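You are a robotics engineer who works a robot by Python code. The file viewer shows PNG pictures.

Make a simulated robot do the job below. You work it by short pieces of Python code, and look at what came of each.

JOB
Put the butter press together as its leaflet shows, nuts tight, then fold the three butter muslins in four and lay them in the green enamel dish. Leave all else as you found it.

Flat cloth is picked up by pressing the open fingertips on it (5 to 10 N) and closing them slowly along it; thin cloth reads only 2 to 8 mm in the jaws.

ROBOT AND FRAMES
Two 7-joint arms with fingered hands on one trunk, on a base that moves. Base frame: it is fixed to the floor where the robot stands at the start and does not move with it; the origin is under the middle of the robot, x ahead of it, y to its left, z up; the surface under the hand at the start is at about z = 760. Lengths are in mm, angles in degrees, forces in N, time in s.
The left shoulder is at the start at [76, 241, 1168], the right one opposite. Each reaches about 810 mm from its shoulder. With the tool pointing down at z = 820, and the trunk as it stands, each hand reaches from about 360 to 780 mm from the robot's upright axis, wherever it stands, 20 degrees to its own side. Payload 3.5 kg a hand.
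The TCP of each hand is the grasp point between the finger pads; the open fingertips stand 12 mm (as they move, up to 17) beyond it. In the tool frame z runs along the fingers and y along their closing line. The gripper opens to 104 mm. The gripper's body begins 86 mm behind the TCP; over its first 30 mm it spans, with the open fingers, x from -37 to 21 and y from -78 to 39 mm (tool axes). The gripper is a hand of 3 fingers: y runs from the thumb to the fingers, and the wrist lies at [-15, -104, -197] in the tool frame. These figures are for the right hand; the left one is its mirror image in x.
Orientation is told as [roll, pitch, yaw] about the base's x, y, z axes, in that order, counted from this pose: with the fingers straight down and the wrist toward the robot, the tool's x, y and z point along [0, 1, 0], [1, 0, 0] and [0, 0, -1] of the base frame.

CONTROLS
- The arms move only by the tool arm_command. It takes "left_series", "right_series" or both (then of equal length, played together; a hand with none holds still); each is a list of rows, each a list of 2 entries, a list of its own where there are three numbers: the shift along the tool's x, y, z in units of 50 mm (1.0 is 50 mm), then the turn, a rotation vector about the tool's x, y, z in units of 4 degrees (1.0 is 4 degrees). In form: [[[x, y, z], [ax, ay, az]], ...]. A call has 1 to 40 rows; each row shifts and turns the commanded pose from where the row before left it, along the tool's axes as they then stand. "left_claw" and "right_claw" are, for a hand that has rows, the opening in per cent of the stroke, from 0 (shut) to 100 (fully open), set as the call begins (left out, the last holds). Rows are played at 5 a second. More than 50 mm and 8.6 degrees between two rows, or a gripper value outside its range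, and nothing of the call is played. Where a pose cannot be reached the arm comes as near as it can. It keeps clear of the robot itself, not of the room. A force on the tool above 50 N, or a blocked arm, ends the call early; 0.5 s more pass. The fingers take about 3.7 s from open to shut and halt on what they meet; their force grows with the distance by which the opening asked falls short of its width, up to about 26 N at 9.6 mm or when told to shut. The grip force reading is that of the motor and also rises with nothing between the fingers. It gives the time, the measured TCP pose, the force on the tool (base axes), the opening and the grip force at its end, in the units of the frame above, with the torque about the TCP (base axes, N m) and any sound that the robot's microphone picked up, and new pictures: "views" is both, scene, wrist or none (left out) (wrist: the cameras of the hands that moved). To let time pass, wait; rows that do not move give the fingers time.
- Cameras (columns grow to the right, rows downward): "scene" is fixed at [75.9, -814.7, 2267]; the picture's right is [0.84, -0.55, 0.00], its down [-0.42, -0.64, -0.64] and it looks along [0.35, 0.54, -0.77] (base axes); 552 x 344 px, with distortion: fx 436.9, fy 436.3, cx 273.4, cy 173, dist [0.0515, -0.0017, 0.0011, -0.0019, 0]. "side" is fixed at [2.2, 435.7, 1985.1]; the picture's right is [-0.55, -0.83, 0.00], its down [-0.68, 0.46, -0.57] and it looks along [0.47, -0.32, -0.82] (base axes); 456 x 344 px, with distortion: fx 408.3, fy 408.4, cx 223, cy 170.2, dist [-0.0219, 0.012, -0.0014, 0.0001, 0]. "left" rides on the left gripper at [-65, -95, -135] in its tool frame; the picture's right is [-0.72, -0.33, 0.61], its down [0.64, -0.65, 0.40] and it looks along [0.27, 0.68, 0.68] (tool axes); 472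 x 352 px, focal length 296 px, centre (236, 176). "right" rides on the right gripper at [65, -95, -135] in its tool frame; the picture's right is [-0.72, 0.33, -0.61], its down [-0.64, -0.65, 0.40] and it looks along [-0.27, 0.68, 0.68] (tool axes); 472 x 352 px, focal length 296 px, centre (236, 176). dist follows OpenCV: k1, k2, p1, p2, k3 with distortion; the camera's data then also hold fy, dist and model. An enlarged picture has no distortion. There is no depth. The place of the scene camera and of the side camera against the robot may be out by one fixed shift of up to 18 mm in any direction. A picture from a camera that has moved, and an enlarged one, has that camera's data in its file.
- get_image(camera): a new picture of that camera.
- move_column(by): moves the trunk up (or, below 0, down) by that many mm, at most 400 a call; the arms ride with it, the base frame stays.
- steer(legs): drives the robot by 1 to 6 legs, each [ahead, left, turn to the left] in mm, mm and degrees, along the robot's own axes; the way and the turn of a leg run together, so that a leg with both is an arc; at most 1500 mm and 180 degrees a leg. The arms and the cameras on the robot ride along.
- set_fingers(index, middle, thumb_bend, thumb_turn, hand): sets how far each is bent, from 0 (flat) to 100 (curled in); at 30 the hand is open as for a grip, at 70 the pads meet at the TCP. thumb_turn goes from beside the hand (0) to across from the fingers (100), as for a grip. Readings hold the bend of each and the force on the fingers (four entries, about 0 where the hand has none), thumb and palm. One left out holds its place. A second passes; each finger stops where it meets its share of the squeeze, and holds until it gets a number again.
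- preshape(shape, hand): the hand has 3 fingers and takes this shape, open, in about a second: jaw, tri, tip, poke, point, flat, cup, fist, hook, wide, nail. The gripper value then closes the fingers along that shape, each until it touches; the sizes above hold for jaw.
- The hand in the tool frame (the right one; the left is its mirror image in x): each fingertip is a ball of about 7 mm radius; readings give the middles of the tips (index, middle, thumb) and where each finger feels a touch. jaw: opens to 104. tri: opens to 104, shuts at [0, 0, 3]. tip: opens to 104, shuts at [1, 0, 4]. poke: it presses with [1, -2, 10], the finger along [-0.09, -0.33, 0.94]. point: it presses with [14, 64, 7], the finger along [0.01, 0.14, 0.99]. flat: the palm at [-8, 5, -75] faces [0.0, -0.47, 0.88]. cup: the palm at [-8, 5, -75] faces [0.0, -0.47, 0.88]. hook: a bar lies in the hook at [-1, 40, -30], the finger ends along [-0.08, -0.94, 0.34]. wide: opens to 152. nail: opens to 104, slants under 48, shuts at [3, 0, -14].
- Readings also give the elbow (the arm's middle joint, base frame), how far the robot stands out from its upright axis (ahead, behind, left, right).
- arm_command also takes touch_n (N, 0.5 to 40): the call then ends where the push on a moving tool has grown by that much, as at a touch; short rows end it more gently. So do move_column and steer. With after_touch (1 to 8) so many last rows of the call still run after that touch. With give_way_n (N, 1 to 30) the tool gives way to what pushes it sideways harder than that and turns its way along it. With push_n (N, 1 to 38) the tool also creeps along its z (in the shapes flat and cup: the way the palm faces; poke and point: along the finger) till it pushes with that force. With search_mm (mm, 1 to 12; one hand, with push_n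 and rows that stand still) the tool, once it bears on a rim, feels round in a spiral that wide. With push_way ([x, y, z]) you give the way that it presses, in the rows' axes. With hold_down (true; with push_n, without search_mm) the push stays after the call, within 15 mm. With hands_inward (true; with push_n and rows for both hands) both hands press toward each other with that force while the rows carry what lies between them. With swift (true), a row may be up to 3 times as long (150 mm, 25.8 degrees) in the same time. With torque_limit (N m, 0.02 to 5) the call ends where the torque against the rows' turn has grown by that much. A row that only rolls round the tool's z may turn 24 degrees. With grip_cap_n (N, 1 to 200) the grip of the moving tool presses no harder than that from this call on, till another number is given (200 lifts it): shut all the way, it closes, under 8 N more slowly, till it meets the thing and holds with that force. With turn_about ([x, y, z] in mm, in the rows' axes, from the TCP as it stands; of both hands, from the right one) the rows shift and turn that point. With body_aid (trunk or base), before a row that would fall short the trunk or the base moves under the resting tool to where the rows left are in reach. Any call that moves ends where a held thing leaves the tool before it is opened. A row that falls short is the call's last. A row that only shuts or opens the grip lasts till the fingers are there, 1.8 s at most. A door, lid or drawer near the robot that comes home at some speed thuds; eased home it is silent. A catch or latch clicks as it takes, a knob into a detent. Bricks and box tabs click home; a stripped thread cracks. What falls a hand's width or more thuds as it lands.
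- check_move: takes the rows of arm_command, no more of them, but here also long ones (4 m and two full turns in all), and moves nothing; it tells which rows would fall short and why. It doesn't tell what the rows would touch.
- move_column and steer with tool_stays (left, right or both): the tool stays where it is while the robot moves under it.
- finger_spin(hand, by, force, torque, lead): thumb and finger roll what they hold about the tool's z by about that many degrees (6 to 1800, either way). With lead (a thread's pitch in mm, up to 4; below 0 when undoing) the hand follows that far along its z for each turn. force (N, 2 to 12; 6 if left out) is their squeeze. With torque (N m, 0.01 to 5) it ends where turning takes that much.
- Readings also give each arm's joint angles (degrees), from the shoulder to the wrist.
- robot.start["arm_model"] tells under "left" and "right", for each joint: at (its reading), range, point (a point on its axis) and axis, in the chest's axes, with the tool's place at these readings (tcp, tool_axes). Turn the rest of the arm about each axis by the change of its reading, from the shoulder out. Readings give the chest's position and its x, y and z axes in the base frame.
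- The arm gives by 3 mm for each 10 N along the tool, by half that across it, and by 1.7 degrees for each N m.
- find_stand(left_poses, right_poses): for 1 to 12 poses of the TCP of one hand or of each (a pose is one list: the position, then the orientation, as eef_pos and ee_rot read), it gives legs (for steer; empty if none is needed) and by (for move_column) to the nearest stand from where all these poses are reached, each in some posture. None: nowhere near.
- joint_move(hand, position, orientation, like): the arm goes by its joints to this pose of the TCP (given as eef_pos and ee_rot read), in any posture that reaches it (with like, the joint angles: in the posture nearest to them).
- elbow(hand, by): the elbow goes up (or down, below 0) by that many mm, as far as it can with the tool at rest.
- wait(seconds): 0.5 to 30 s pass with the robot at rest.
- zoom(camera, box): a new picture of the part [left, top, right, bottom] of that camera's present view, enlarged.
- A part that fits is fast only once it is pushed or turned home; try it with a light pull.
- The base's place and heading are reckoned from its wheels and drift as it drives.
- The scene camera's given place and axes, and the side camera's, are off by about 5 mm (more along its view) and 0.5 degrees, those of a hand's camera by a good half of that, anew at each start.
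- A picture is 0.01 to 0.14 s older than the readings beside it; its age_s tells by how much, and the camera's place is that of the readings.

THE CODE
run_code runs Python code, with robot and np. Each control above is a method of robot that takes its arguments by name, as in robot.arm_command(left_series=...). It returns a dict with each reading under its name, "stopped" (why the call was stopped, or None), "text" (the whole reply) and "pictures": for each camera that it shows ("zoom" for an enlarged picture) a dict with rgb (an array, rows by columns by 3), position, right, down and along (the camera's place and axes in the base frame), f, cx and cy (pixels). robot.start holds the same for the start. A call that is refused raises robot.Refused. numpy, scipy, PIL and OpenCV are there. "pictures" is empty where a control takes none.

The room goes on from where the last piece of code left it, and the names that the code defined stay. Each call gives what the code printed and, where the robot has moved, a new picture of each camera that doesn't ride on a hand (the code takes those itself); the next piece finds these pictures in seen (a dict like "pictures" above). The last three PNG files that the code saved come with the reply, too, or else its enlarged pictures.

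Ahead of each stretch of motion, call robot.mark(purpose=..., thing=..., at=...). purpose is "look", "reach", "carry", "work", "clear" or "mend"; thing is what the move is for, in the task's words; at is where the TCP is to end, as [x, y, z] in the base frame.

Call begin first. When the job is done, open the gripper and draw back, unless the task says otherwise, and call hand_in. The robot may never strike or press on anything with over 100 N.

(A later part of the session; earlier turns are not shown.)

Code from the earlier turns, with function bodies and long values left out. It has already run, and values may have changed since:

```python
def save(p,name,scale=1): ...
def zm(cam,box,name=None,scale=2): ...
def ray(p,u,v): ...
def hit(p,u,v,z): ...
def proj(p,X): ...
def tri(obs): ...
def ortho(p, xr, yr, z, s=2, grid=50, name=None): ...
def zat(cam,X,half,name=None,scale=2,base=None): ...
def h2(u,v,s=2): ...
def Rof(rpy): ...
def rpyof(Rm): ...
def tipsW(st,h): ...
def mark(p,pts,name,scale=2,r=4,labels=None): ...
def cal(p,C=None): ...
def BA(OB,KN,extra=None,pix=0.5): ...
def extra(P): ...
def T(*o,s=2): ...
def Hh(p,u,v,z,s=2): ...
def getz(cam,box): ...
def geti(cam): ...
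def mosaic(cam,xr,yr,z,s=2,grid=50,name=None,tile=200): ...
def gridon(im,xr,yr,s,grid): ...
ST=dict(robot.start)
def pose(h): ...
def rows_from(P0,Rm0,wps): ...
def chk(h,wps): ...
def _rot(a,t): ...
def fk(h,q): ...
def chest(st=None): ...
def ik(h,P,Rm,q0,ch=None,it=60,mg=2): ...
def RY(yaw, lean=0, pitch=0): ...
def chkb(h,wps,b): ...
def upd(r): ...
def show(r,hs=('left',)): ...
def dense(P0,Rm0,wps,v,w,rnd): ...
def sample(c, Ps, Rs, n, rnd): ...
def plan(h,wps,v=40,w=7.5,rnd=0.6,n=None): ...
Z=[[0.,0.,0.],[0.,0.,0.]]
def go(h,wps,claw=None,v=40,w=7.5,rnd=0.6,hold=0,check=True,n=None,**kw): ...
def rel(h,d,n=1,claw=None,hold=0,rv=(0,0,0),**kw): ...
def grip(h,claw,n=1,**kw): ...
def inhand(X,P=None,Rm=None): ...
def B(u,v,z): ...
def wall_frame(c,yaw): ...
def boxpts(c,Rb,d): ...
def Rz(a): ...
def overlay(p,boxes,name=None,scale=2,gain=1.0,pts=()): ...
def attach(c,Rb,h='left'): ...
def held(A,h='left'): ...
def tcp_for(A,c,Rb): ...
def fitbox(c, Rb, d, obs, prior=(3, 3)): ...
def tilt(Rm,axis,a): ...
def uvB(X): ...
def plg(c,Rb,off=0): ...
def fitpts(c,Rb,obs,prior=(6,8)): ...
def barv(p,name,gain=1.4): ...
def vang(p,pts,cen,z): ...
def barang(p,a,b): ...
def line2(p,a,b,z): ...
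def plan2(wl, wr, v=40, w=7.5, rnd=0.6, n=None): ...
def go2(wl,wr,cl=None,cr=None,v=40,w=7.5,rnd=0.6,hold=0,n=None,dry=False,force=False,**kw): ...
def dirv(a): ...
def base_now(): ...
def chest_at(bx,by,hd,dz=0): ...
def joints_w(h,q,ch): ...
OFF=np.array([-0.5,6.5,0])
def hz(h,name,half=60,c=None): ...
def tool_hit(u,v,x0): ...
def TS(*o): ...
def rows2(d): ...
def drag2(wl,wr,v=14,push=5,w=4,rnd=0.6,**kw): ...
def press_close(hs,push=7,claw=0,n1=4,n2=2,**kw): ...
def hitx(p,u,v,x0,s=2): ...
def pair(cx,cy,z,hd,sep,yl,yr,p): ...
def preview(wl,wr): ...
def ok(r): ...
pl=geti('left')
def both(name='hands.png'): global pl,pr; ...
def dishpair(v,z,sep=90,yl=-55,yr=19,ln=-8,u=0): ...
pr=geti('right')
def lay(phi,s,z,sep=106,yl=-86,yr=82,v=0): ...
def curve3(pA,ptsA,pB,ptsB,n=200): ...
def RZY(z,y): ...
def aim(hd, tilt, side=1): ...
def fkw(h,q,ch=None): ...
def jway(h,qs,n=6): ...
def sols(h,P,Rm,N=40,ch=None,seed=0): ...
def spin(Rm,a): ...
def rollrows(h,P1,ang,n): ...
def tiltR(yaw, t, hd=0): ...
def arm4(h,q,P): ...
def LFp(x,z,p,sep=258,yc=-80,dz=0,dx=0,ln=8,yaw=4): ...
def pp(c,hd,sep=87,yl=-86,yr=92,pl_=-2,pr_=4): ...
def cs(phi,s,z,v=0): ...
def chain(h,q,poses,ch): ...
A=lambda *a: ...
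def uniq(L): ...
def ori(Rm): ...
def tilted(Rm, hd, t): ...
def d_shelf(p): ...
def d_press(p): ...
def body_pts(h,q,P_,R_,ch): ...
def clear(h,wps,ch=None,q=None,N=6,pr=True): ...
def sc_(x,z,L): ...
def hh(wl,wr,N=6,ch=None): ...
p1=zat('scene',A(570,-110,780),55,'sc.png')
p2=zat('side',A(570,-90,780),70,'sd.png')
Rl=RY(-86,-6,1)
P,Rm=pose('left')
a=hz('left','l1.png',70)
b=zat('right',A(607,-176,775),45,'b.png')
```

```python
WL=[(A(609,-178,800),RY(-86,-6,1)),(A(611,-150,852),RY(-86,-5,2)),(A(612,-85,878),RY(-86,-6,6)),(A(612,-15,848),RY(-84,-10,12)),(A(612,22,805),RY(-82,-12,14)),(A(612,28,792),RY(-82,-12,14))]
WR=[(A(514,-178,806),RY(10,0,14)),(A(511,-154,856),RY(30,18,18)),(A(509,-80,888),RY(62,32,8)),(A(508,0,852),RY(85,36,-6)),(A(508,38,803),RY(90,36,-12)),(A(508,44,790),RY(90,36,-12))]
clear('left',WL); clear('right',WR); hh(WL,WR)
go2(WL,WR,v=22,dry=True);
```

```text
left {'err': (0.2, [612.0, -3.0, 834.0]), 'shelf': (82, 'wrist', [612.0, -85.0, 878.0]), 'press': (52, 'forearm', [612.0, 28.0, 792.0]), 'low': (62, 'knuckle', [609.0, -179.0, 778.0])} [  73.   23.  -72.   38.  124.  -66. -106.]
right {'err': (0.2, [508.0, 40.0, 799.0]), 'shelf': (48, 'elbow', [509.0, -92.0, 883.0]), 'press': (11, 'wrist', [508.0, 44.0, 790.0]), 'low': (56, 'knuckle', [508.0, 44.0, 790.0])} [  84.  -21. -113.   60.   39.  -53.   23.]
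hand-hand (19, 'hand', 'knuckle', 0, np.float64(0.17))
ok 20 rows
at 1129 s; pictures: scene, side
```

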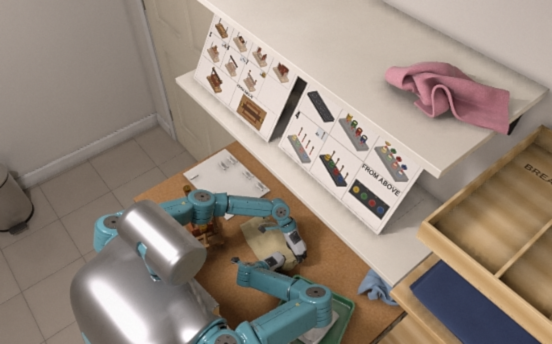

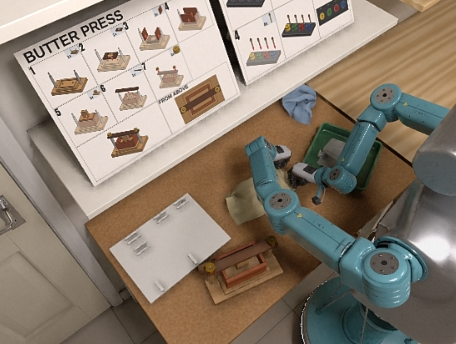

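```python
for yw,ln,pt in [(90,24,-8),(100,28,-8),(100,22,-10),(105,30,-5)]:
    WR=[(A(514,-178,806),RY(10,0,14)),(A(511,-154,856),RY(30,18,18)),(A(509,-80,888),RY(62,30,8)),(A(508,0,852),RY(yw-8,ln+3,pt+4)),(A(508,38,803),RY(yw,ln,pt)),(A(508,44,790),RY(yw,ln,pt))]
    print(yw,ln,pt); clear('right',WR); hh(WL,WR); go2(WL,WR,v=22,dry=True)
```

```text
90 24 -8
right {'err': (0.1, [508.0, 44.0, 790.0]), 'shelf': (48, 'elbow', [509.0, -80.0, 888.0]), 'press': (38, 'cam', [508.0, 44.0, 790.0]), 'low': (65, 'knuckle', [508.0, 44.0, 790.0])} [  95.  -21. -124.   59.   65.  -35.   21.]
hand-hand (19, 'hand', 'knuckle', 0, np.float64(0.17))
ok 19 rows
100 28 -8
right {'err': (0.1, [508.0, 38.0, 803.0]), 'shelf': (48, 'elbow', [509.0, -80.0, 888.0]), 'press': (30, 'hand', [508.0, 44.0, 790.0]), 'low': (63, 'knuckle', [508.0, 44.0, 790.0])} [  98.  -21. -131.   63.   63.  -27.   21.]
hand-hand (19, 'hand', 'knuckle', 0, np.float64(0.17))
ok 19 rows
100 22 -10
right {'err': (0.1, [508.0, 44.0, 790.0]), 'shelf': (48, 'elbow', [509.0, -80.0, 888.0]), 'press': (40, 'hand', [508.0, 44.0, 790.0]), 'low': (65, 'knuckle', [508.0, 44.0, 790.0])} [  96.  -21. -126.   56.   83.  -30.   -0.]
hand-hand (19, 'hand', 'knuckle', 0, np.float64(0.17))
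ok 19 rows
105 30 -5
right {'err': (0.1, [508.0, 39.0, 801.0]), 'shelf': (48, 'elbow', [509.0, -80.0, 888.0]), 'press': (29, 'hand', [508.0, 44.0, 790.0]), 'low': (64, 'knuckle', [508.0, 44.0, 790.0])} [ 102.  -21. -137.   67.   53.  -17.   32.]
hand-hand (19, 'hand', 'knuckle', 0, np.float64(0.17))
ok 20 rows
at 1129 s; pictures: scene, side
```

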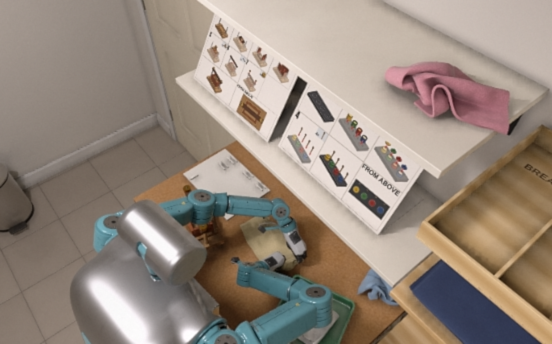

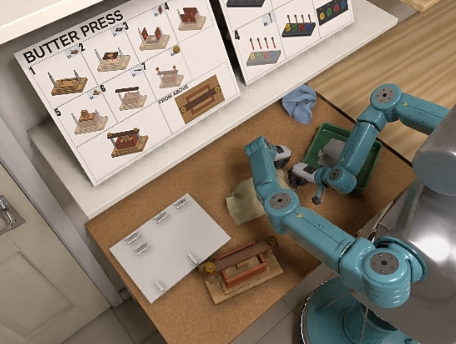

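```python
yw,ln,pt=92,24,-8
WR=[(A(514,-178,806),RY(10,0,14)),(A(511,-154,856),RY(30,18,18)),(A(509,-80,888),RY(62,28,8)),(A(508,0,852),RY(yw-8,ln+3,pt+4)),(A(508,38,803),RY(yw,ln,pt)),(A(508,44,790),RY(yw,ln,pt))]
robot.mark(purpose='work',thing='olive butter muslin',at=[612,28,792])
r=go2([(A(609,-177,808),RY(-86,-6,1))],[(A(514,-177,812),RY(12,2,14))],v=10)
both('hands.png')
a=hz('left','l1.png',70)
p1=zat('scene',A(570,-150,790),45,'sc.png'); p1['cam']='scene'
```

```text
t 1131.0 stopped: None
left pos [608.6, -175.2, 804.1] rot [5.8, -0.6, -86.2] F [-0.8, 0.2, -0.4] T [-0.01, -0.09, 0.08] gap 0.0 gf 12.5 tips [[-7.1, 14.6, 6.0], [11.3, -3.7, 2.1], [-0.9, 2.1, 2.1]] ff [0.0, 0.1, 0.0, 0.0, 0.2, 0.0] q [80.3, 2.2, -86.8, 46.2, 107.3, -55.0, -69.2]
right pos [514.7, -177.1, 811.8] rot [-2.3, -14.1, 12.3] F [0.1, 0.1, 0.3] T [0.02, 0.01, 0.01] gap 0.0 gf 25.7 tips [[4.3, -10.9, -3.1], [-4.8, 8.9, 7.0], [-6.2, 1.2, 0.4]] ff [0.1, 0.0, 0.0, 0.0, 0.0, 0.1] q [88.1, 15.3, -116.5, 114.2, 19.0, -90.1, 115.2]
left joints allow a turn about the tool's z of: [10.0, -20.0] | right joints allow a turn about the tool's z of: [80.0, -190.0]
elbows [353.0, 53.0, 1063.0] [469.0, -453.0, 1090.0]
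at 1131 s; pictures: scene, side, hands.png, l1.png, sc.png
```

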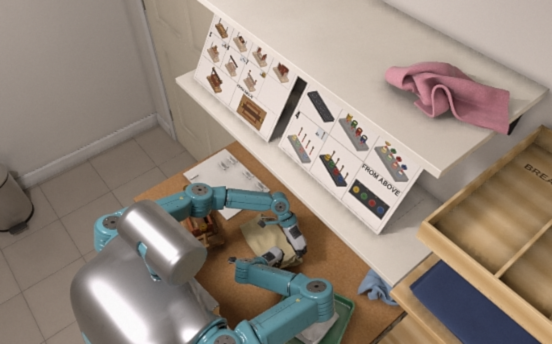

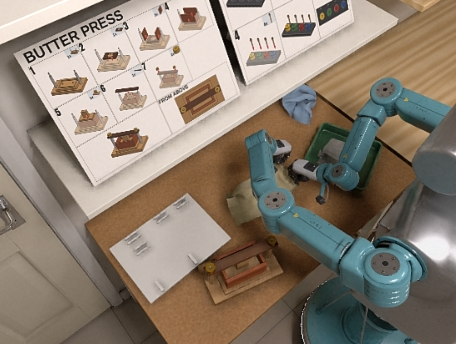

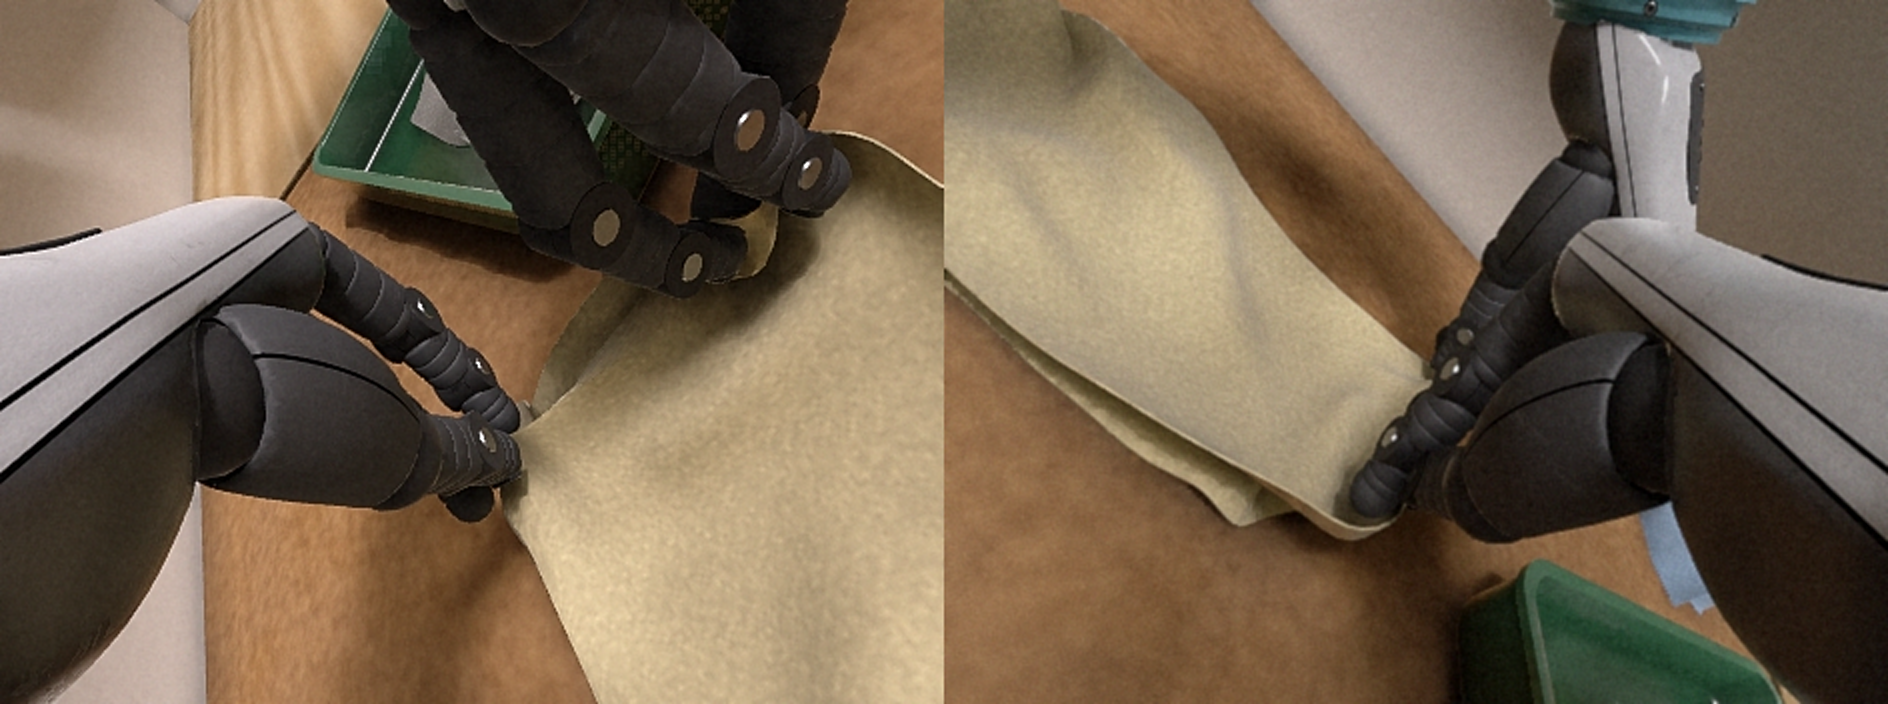

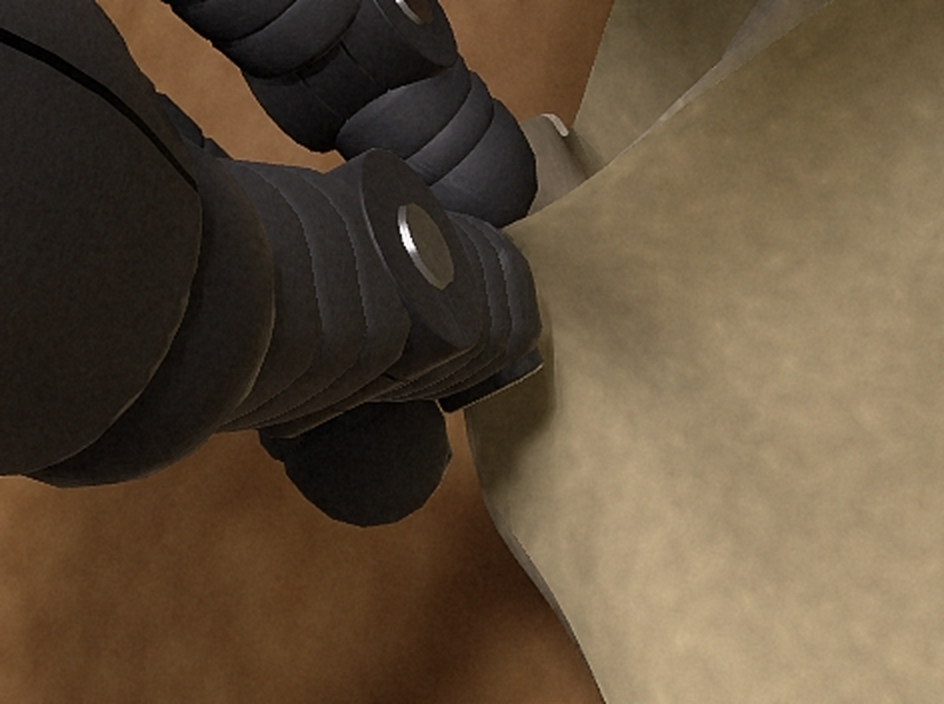

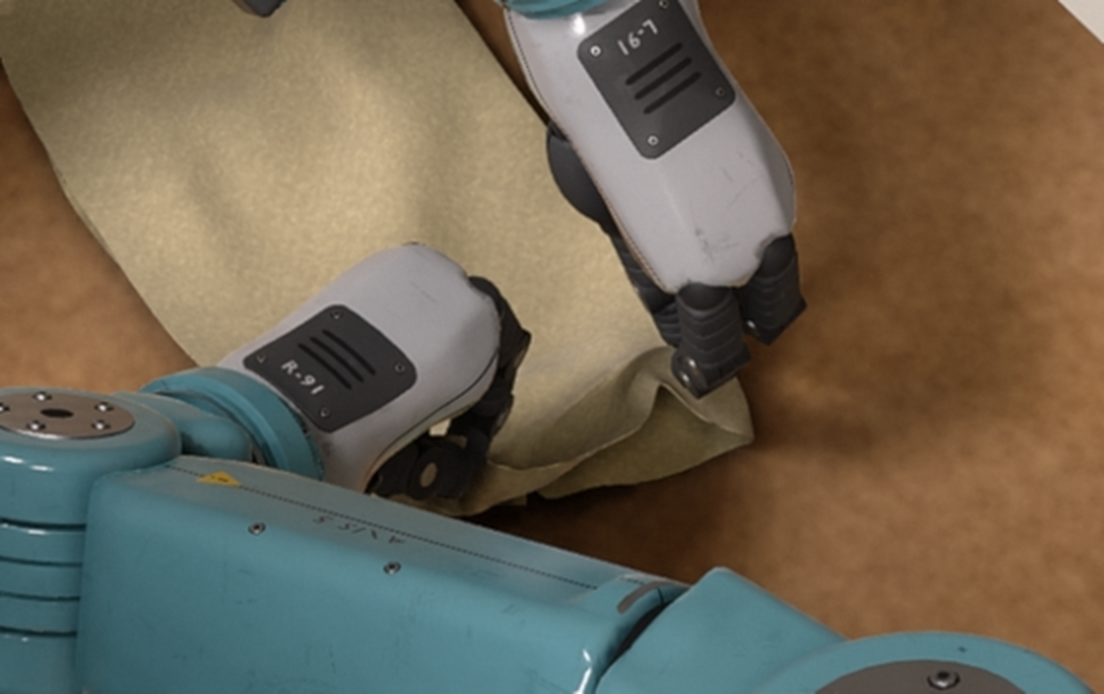

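```python
wl=[(A(612,-148,855),RY(-86,-5,2)),(A(613,-85,880),RY(-86,-6,6)),(A(613,-15,850),RY(-84,-10,12)),(A(612,18,812),RY(-82,-12,14))]
wr=[WR[1],WR[2],WR[3],(A(508,34,812),RY(yw,ln,pt))]
r=go2(wl,wr,v=24,hold=1)
both('hands.png')
p1=zat('scene',A(570,-30,790),50,'sc.png'); p1['cam']='scene'
p2=zat('side',A(570,-30,790),60,'sd.png'); p2['cam']='side'
```

```text
t 1134.7 stopped: None
left pos [611.3, 18.1, 811.6] rot [12.3, -13.6, -84.9] F [-1.5, -0.3, 0.0] T [0.08, -0.2, 0.17] gap 0.0 gf 11.7 tips [[-7.1, 14.6, 6.0], [11.3, -3.7, 2.1], [-0.9, 2.1, 2.1]] ff [0.1, 0.0, 0.0, 0.0, 0.0, 0.0] q [73.1, 25.5, -71.5, 46.2, 121.6, -64.1, -99.7]
right pos [506.5, 34.2, 812.0] rot [-24.0, 7.2, 89.1] F [-0.2, -0.2, 0.6] T [0.03, -0.02, 0.01] gap 0.0 gf 25.8 tips [[4.3, -10.9, -3.1], [-4.9, 9.7, 7.3], [-7.6, 3.4, 0.2]] ff [0.0, 0.0, 0.0, 0.0, 0.0, 0.0] q [85.9, -12.0, -103.9, 66.5, 52.4, -48.0, 10.0]
left joints allow a turn about the tool's z of: [20.0, -40.0] | right joints allow a turn about the tool's z of: [60.0, -30.0]
elbows [299.0, 166.0, 1044.0] [428.0, -314.0, 1087.0]
at 1135 s; pictures: scene, side, hands.png, sc.png, sd.png
```

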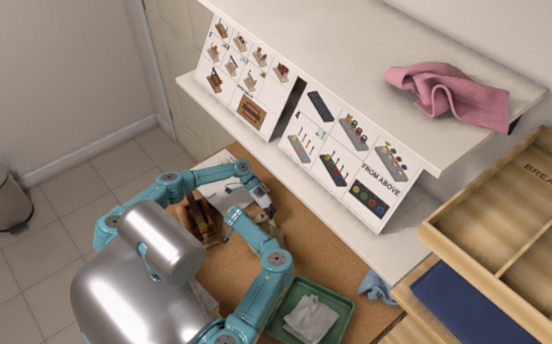

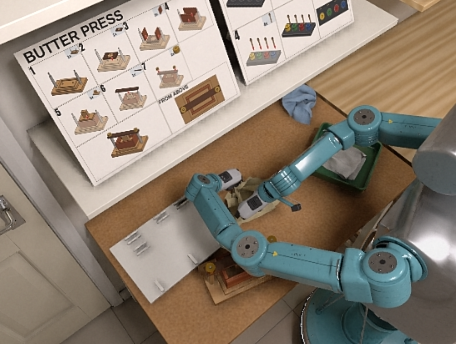

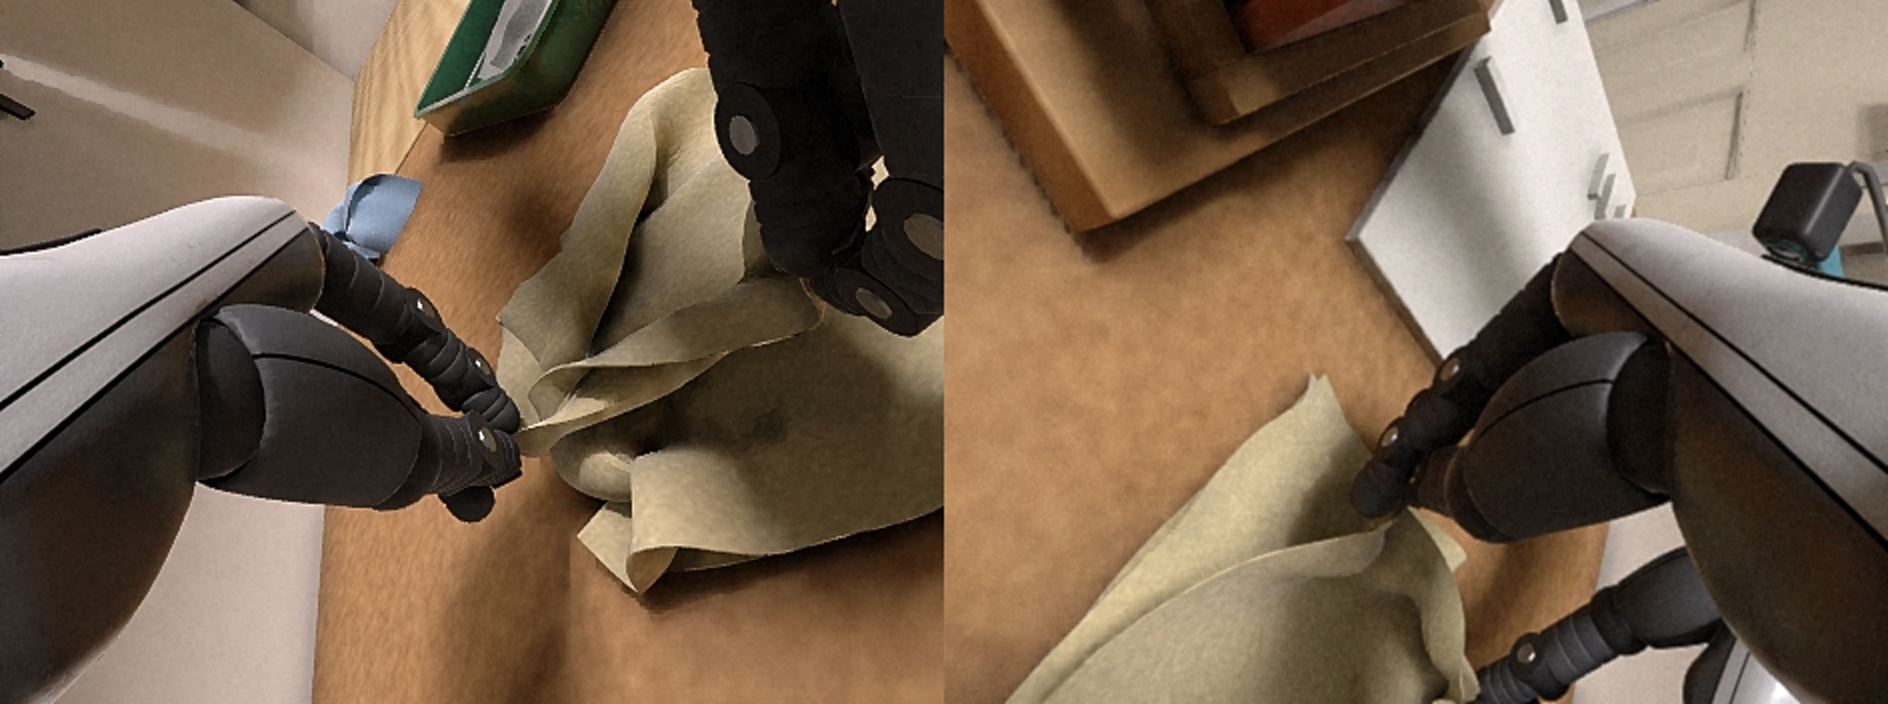

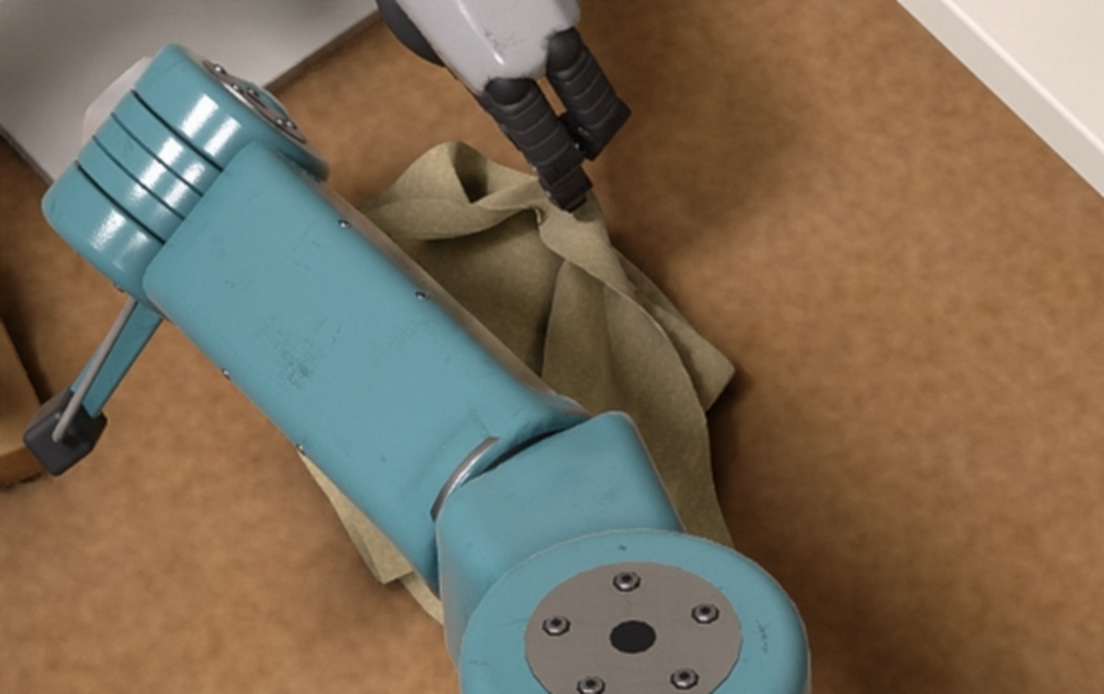

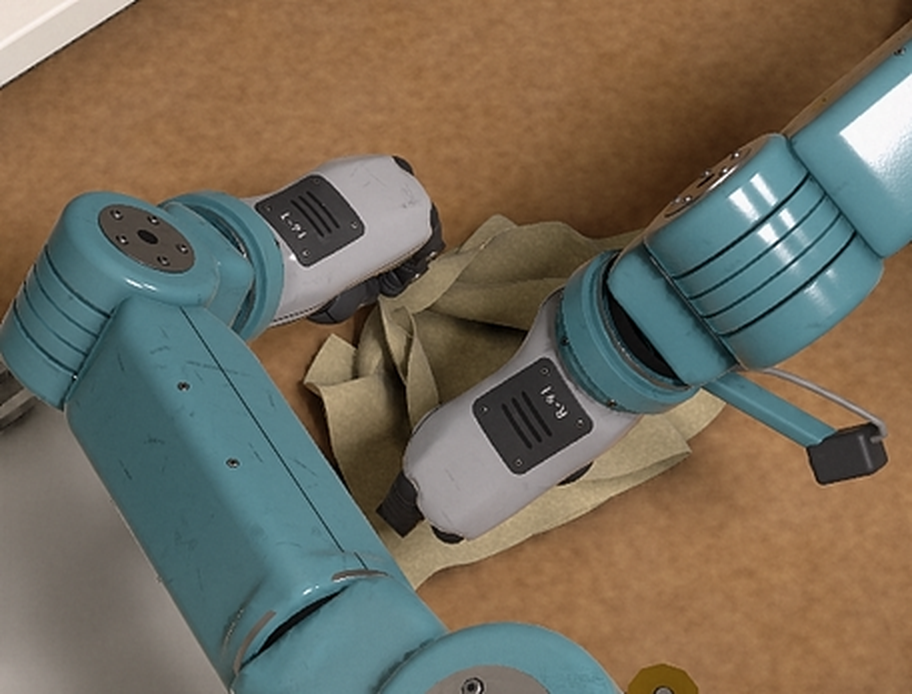

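```python
a=zat('left',A(570,-50,785),110,'a.png'); a['cam']='left'
print('T_L',Hh(pr,1322-944,374,765).round(), 'B_L',Hh(pr,1312-944,375,762).round())
print('nose T near',TS((p1,385,583),(p2,692,452)))
print('nose far',TS((p1,733,373),(p2,497,214)))
print('B hem',Hh(p1,440,620,765).round()+OFF,Hh(p2,725,400,765).round()+OFF)
print('B edge',Hh(p1,732,548,765).round()+OFF,Hh(p2,650,228,765).round()+OFF, Hh(pl,700,68,765).round())
m=mosaic('side',(440,700),(-220,110),770,s=2.8,name='m1.png')
```

```text
T_L [498.  67. 765.] B_L [496.  65. 762.]
nose T near (array([482.2, -77.5, 767.9]), array([0.5, 0.5]))
nose far (array([629.6, -77. , 774.4]), array([1., 1.]))
B hem [491.5 -98.5 765. ] [ 495.5 -107.5  765. ]
B edge [ 591.5 -130.5  765. ] [ 589.5 -136.5  765. ] [ 495. -136.  765.]
at 1135 s; pictures: a.png, m1.png
```

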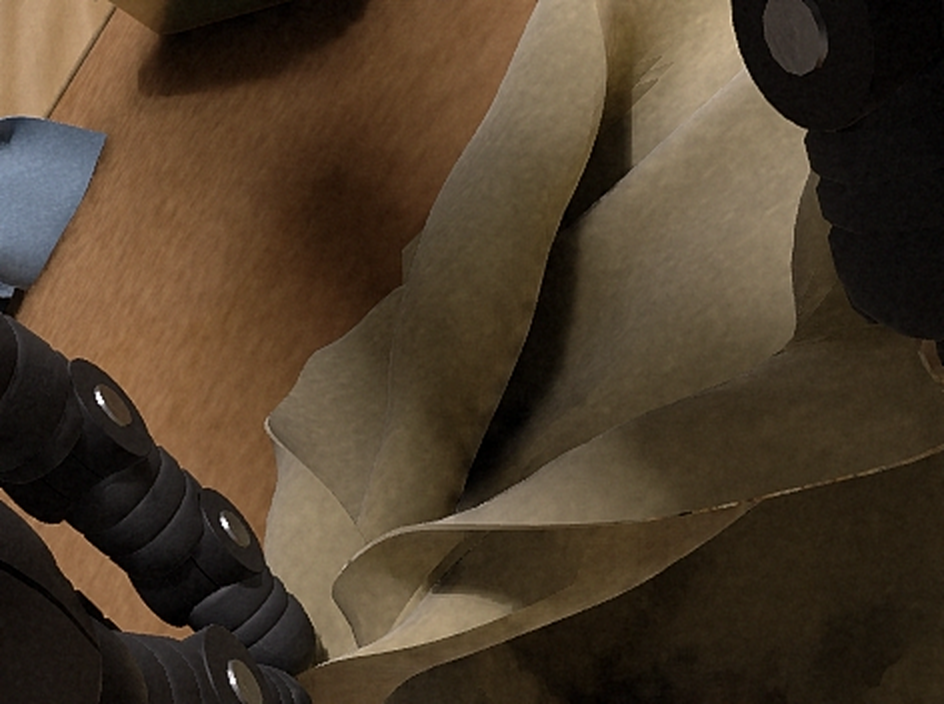

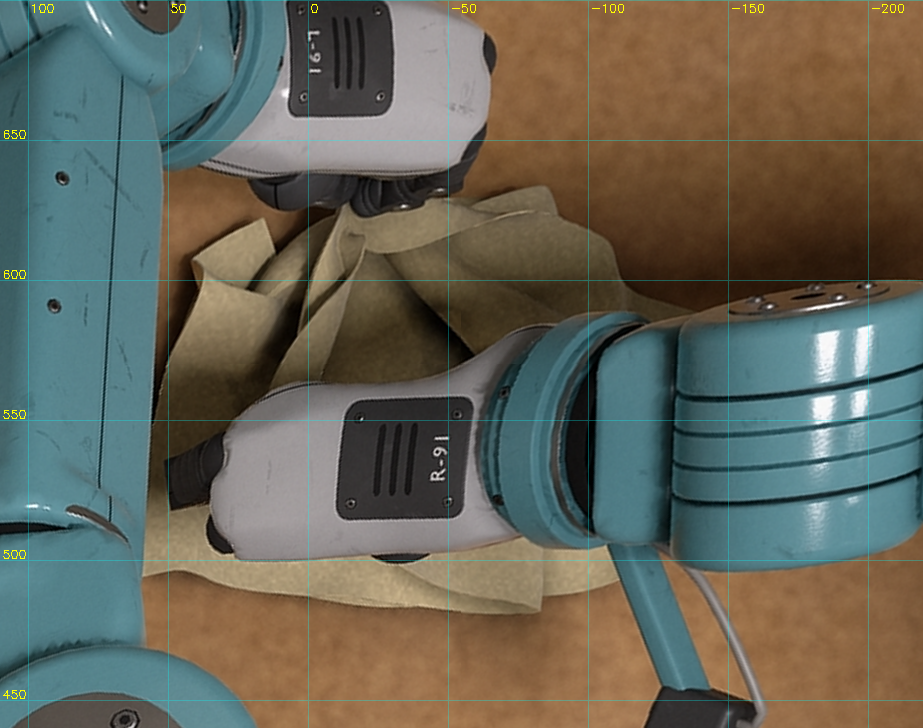

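```python
Rr=RY(92,20,-8)
wl=[(A(611,22,808),RY(-82,-12,14)),(A(610,24,806),RY(-82,-12,14))]; wr=[(A(501,44,798),Rr),(A(497,49,784),Rr)]
clear('right',wr)
robot.mark(purpose='work',thing='olive butter muslin',at=[497,49,784])
r=go2(wl,wr,v=12,hold=1)
both('hands.png')
```

```text
right {'err': (0.1, [501.0, 44.0, 798.0]), 'shelf': (128, 'elbow', [506.0, 36.0, 810.0]), 'press': (32, 'hand', [497.0, 49.0, 784.0]), 'low': (61, 'knuckle', [497.0, 49.0, 784.0])} [  82.  -17. -104.   56.   57.  -45.    4.]
t 1136.3 stopped: None
left pos [609.9, 23.8, 805.6] rot [12.7, -13.9, -85.0] F [-1.9, 0.3, -1.2] T [-0.04, -0.15, 0.11] gap 0.0 gf 11.7 tips [[-7.1, 14.6, 6.0], [11.3, -3.7, 2.1], [-0.9, 2.1, 2.1]] ff [0.0, 0.1, 0.1, 0.0, 0.0, 0.1] q [72.4, 25.6, -70.9, 44.9, 122.0, -64.4, -101.7]
right pos [497.4, 48.9, 784.1] rot [-20.2, 7.4, 89.1] F [0.3, 0.3, 1.2] T [-0.1, -0.08, -0.04] gap 0.0 gf 26.4 tips [[4.3, -10.9, -3.1], [-4.9, 9.7, 7.3], [-8.6, 2.5, 0.2]] ff [0.0, 0.2, 0.0, 0.0, 0.1, 0.1] q [75.1, -15.6, -93.0, 56.5, 48.7, -50.3, -1.4]
left joints allow a turn about the tool's z of: [10.0, -40.0] | right joints allow a turn about the tool's z of: [50.0, -20.0]
elbows [298.0, 166.0, 1041.0] [402.0, -300.0, 1043.0]
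at 1136 s; pictures: scene, side, hands.png
```

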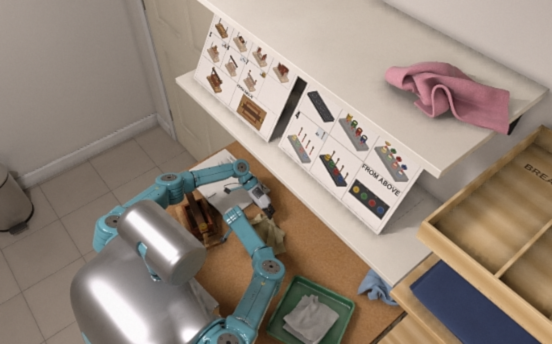

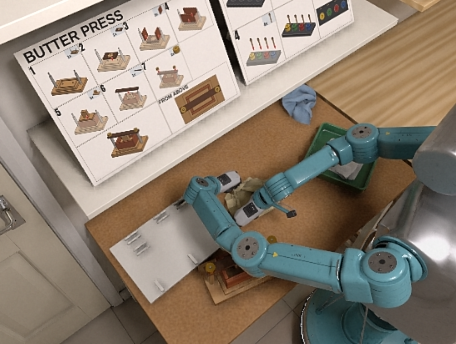

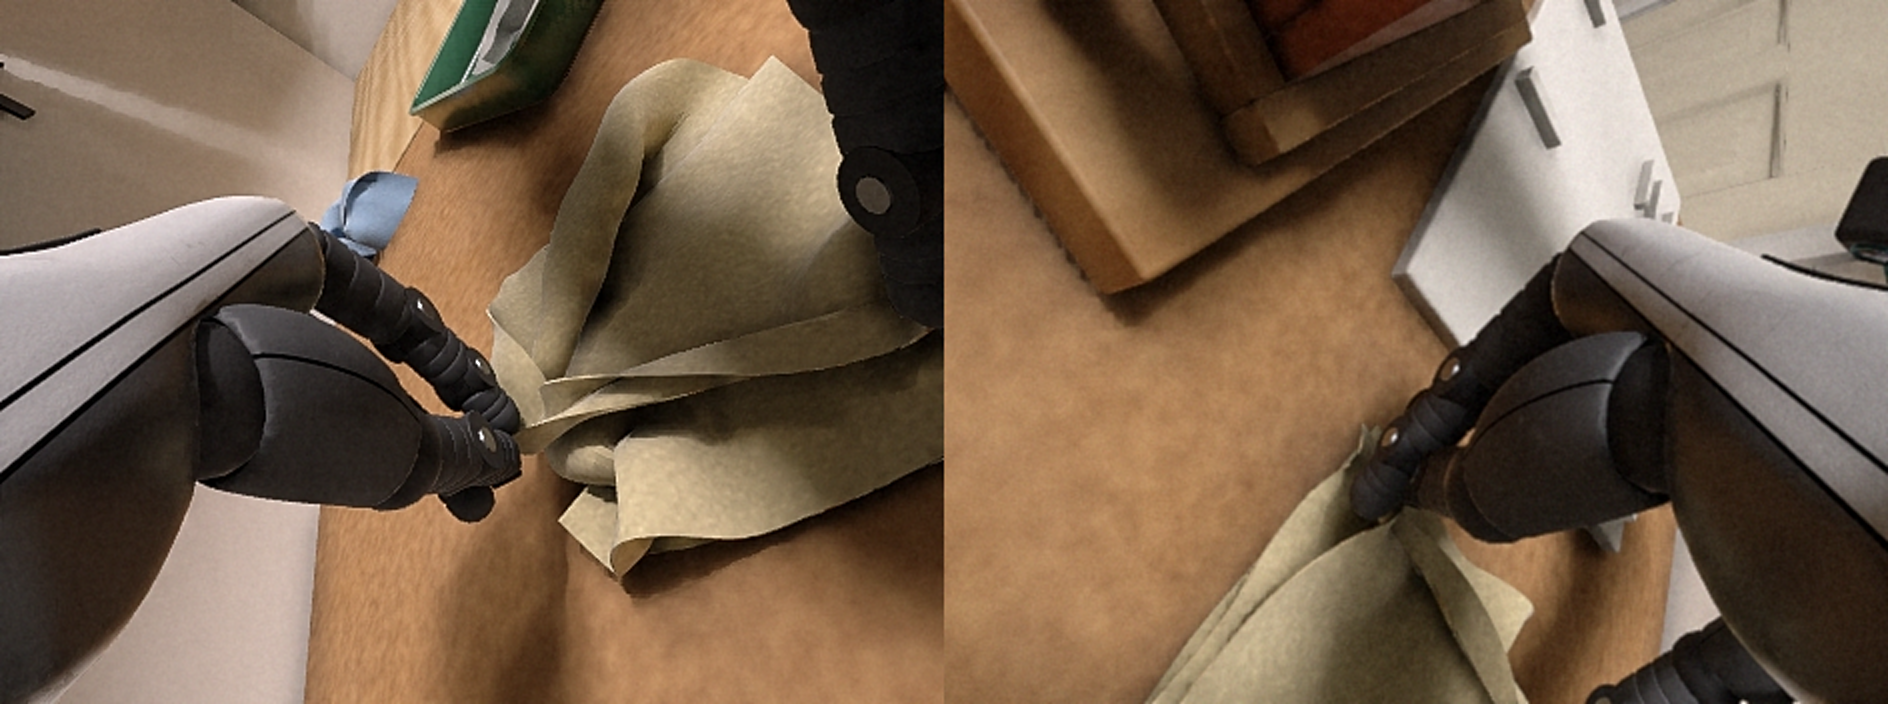

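```python
wr=[(A(496,54,797),Rr),(A(497,50,835),Rr),(A(500,-60,865),RY(80,10,0)),(A(505,-160,862),RY(70,0,5))]
clear('right',wr); hh(None,wr)
rows=[Z]*5+plan('right',wr,v=28)
print(robot.check_move(right_series=rows)['text'].split('\n')[0])
robot.mark(purpose='reach',thing='olive butter muslin',at=[505,-160,862])
r=upd(robot.arm_command(right_series=rows,right_claw=32,grip_cap_n=12)); show(r,('right',))
both('hands.png')
p1=zat('scene',A(560,-50,780),50,'sc.png'); p1['cam']='scene'
p2=zat('side',A(560,-50,780),60,'sd.png'); p2['cam']='side'
```

```text
right {'err': (0.0, [505.0, -160.0, 862.0]), 'shelf': (110, 'wrist', [500.0, -60.0, 865.0]), 'press': (32, 'cam', [496.0, 54.0, 797.0]), 'low': (63, 'knuckle', [497.0, 50.0, 786.0])} [ 72.  35. -79. 112.  53. -54.  21.]
hand-hand (9, 'cam', 'knuckle', 1, np.float64(0.83))
every row is in reach
t 1141.0 stopped: None
right pos [504.6, -159.3, 862.6] rot [0.0, -5.0, 70.1] F [0.0, 0.6, 0.0] T [-0.07, 0.02, 0.01] gap 33.5 gf 0.1 tips [[5.9, 24.2, 4.3], [-10.8, 23.6, 3.8], [0.9, -25.4, 3.7]] ff [0.0, 0.0, 0.1, 0.0, 0.0, 0.1] q [71.8, 34.6, -78.8, 112.3, 53.1, -53.9, 21.4]
right joints allow a turn about the tool's z of: [150.0, -180.0]
at 1141 s; pictures: scene, side, hands.png, sc.png, sd.png
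```

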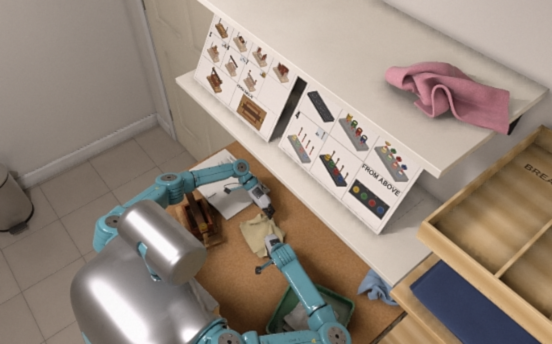

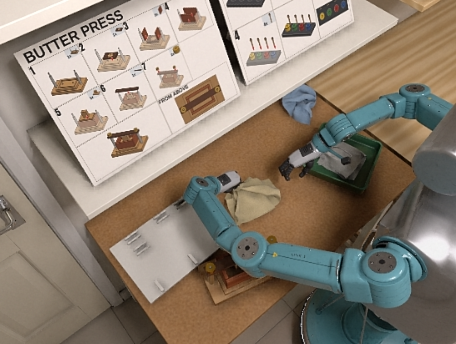

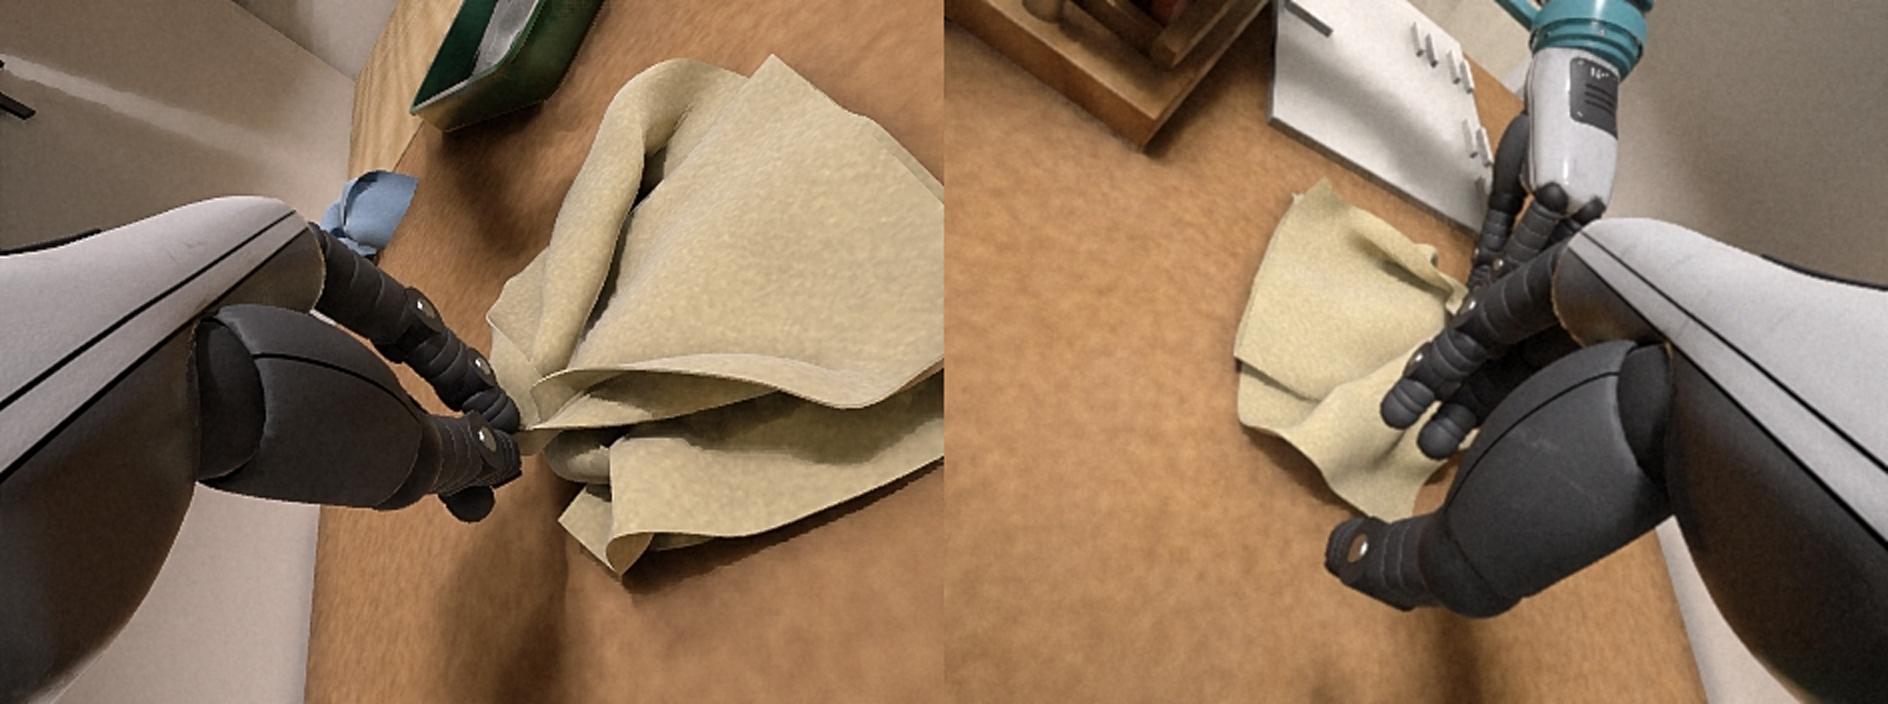

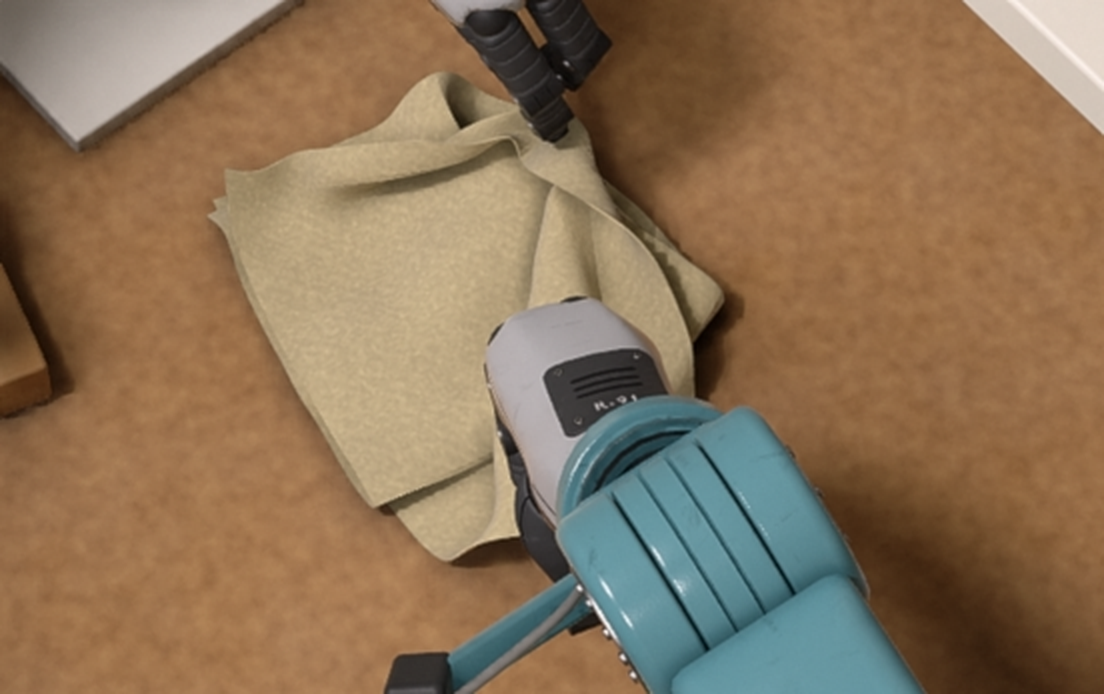

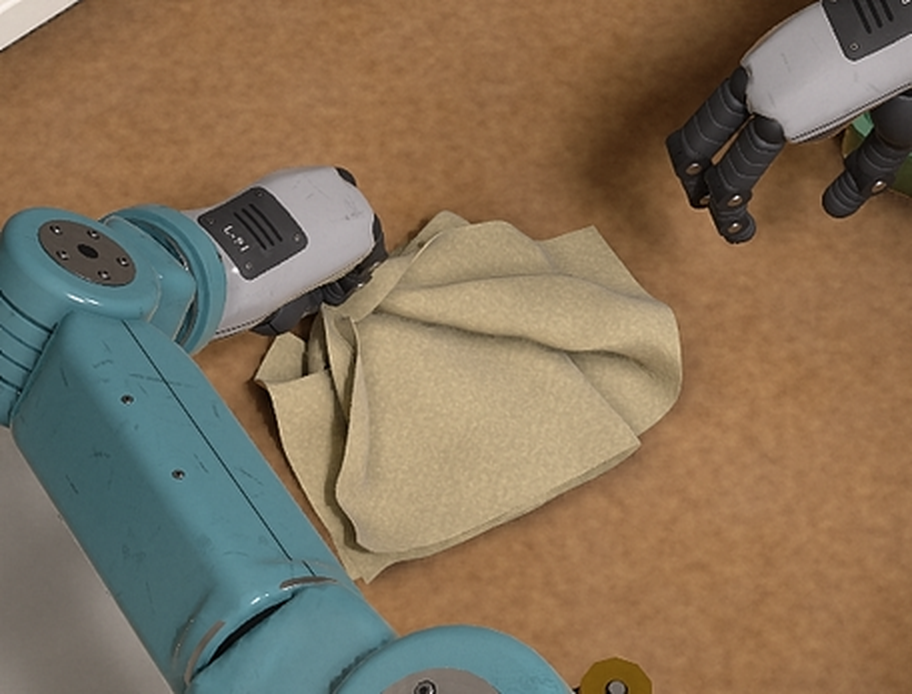

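```python
a=zat('right',A(560,-125,770),50,'a.png'); a['cam']='right'
b=zat('side',A(560,-115,770),26,'b.png'); b['cam']='side'
c=zat('left',A(560,-125,770),70,'c.png'); c['cam']='left'
```

```text
at 1141 s; pictures: a.png, b.png, c.png
```

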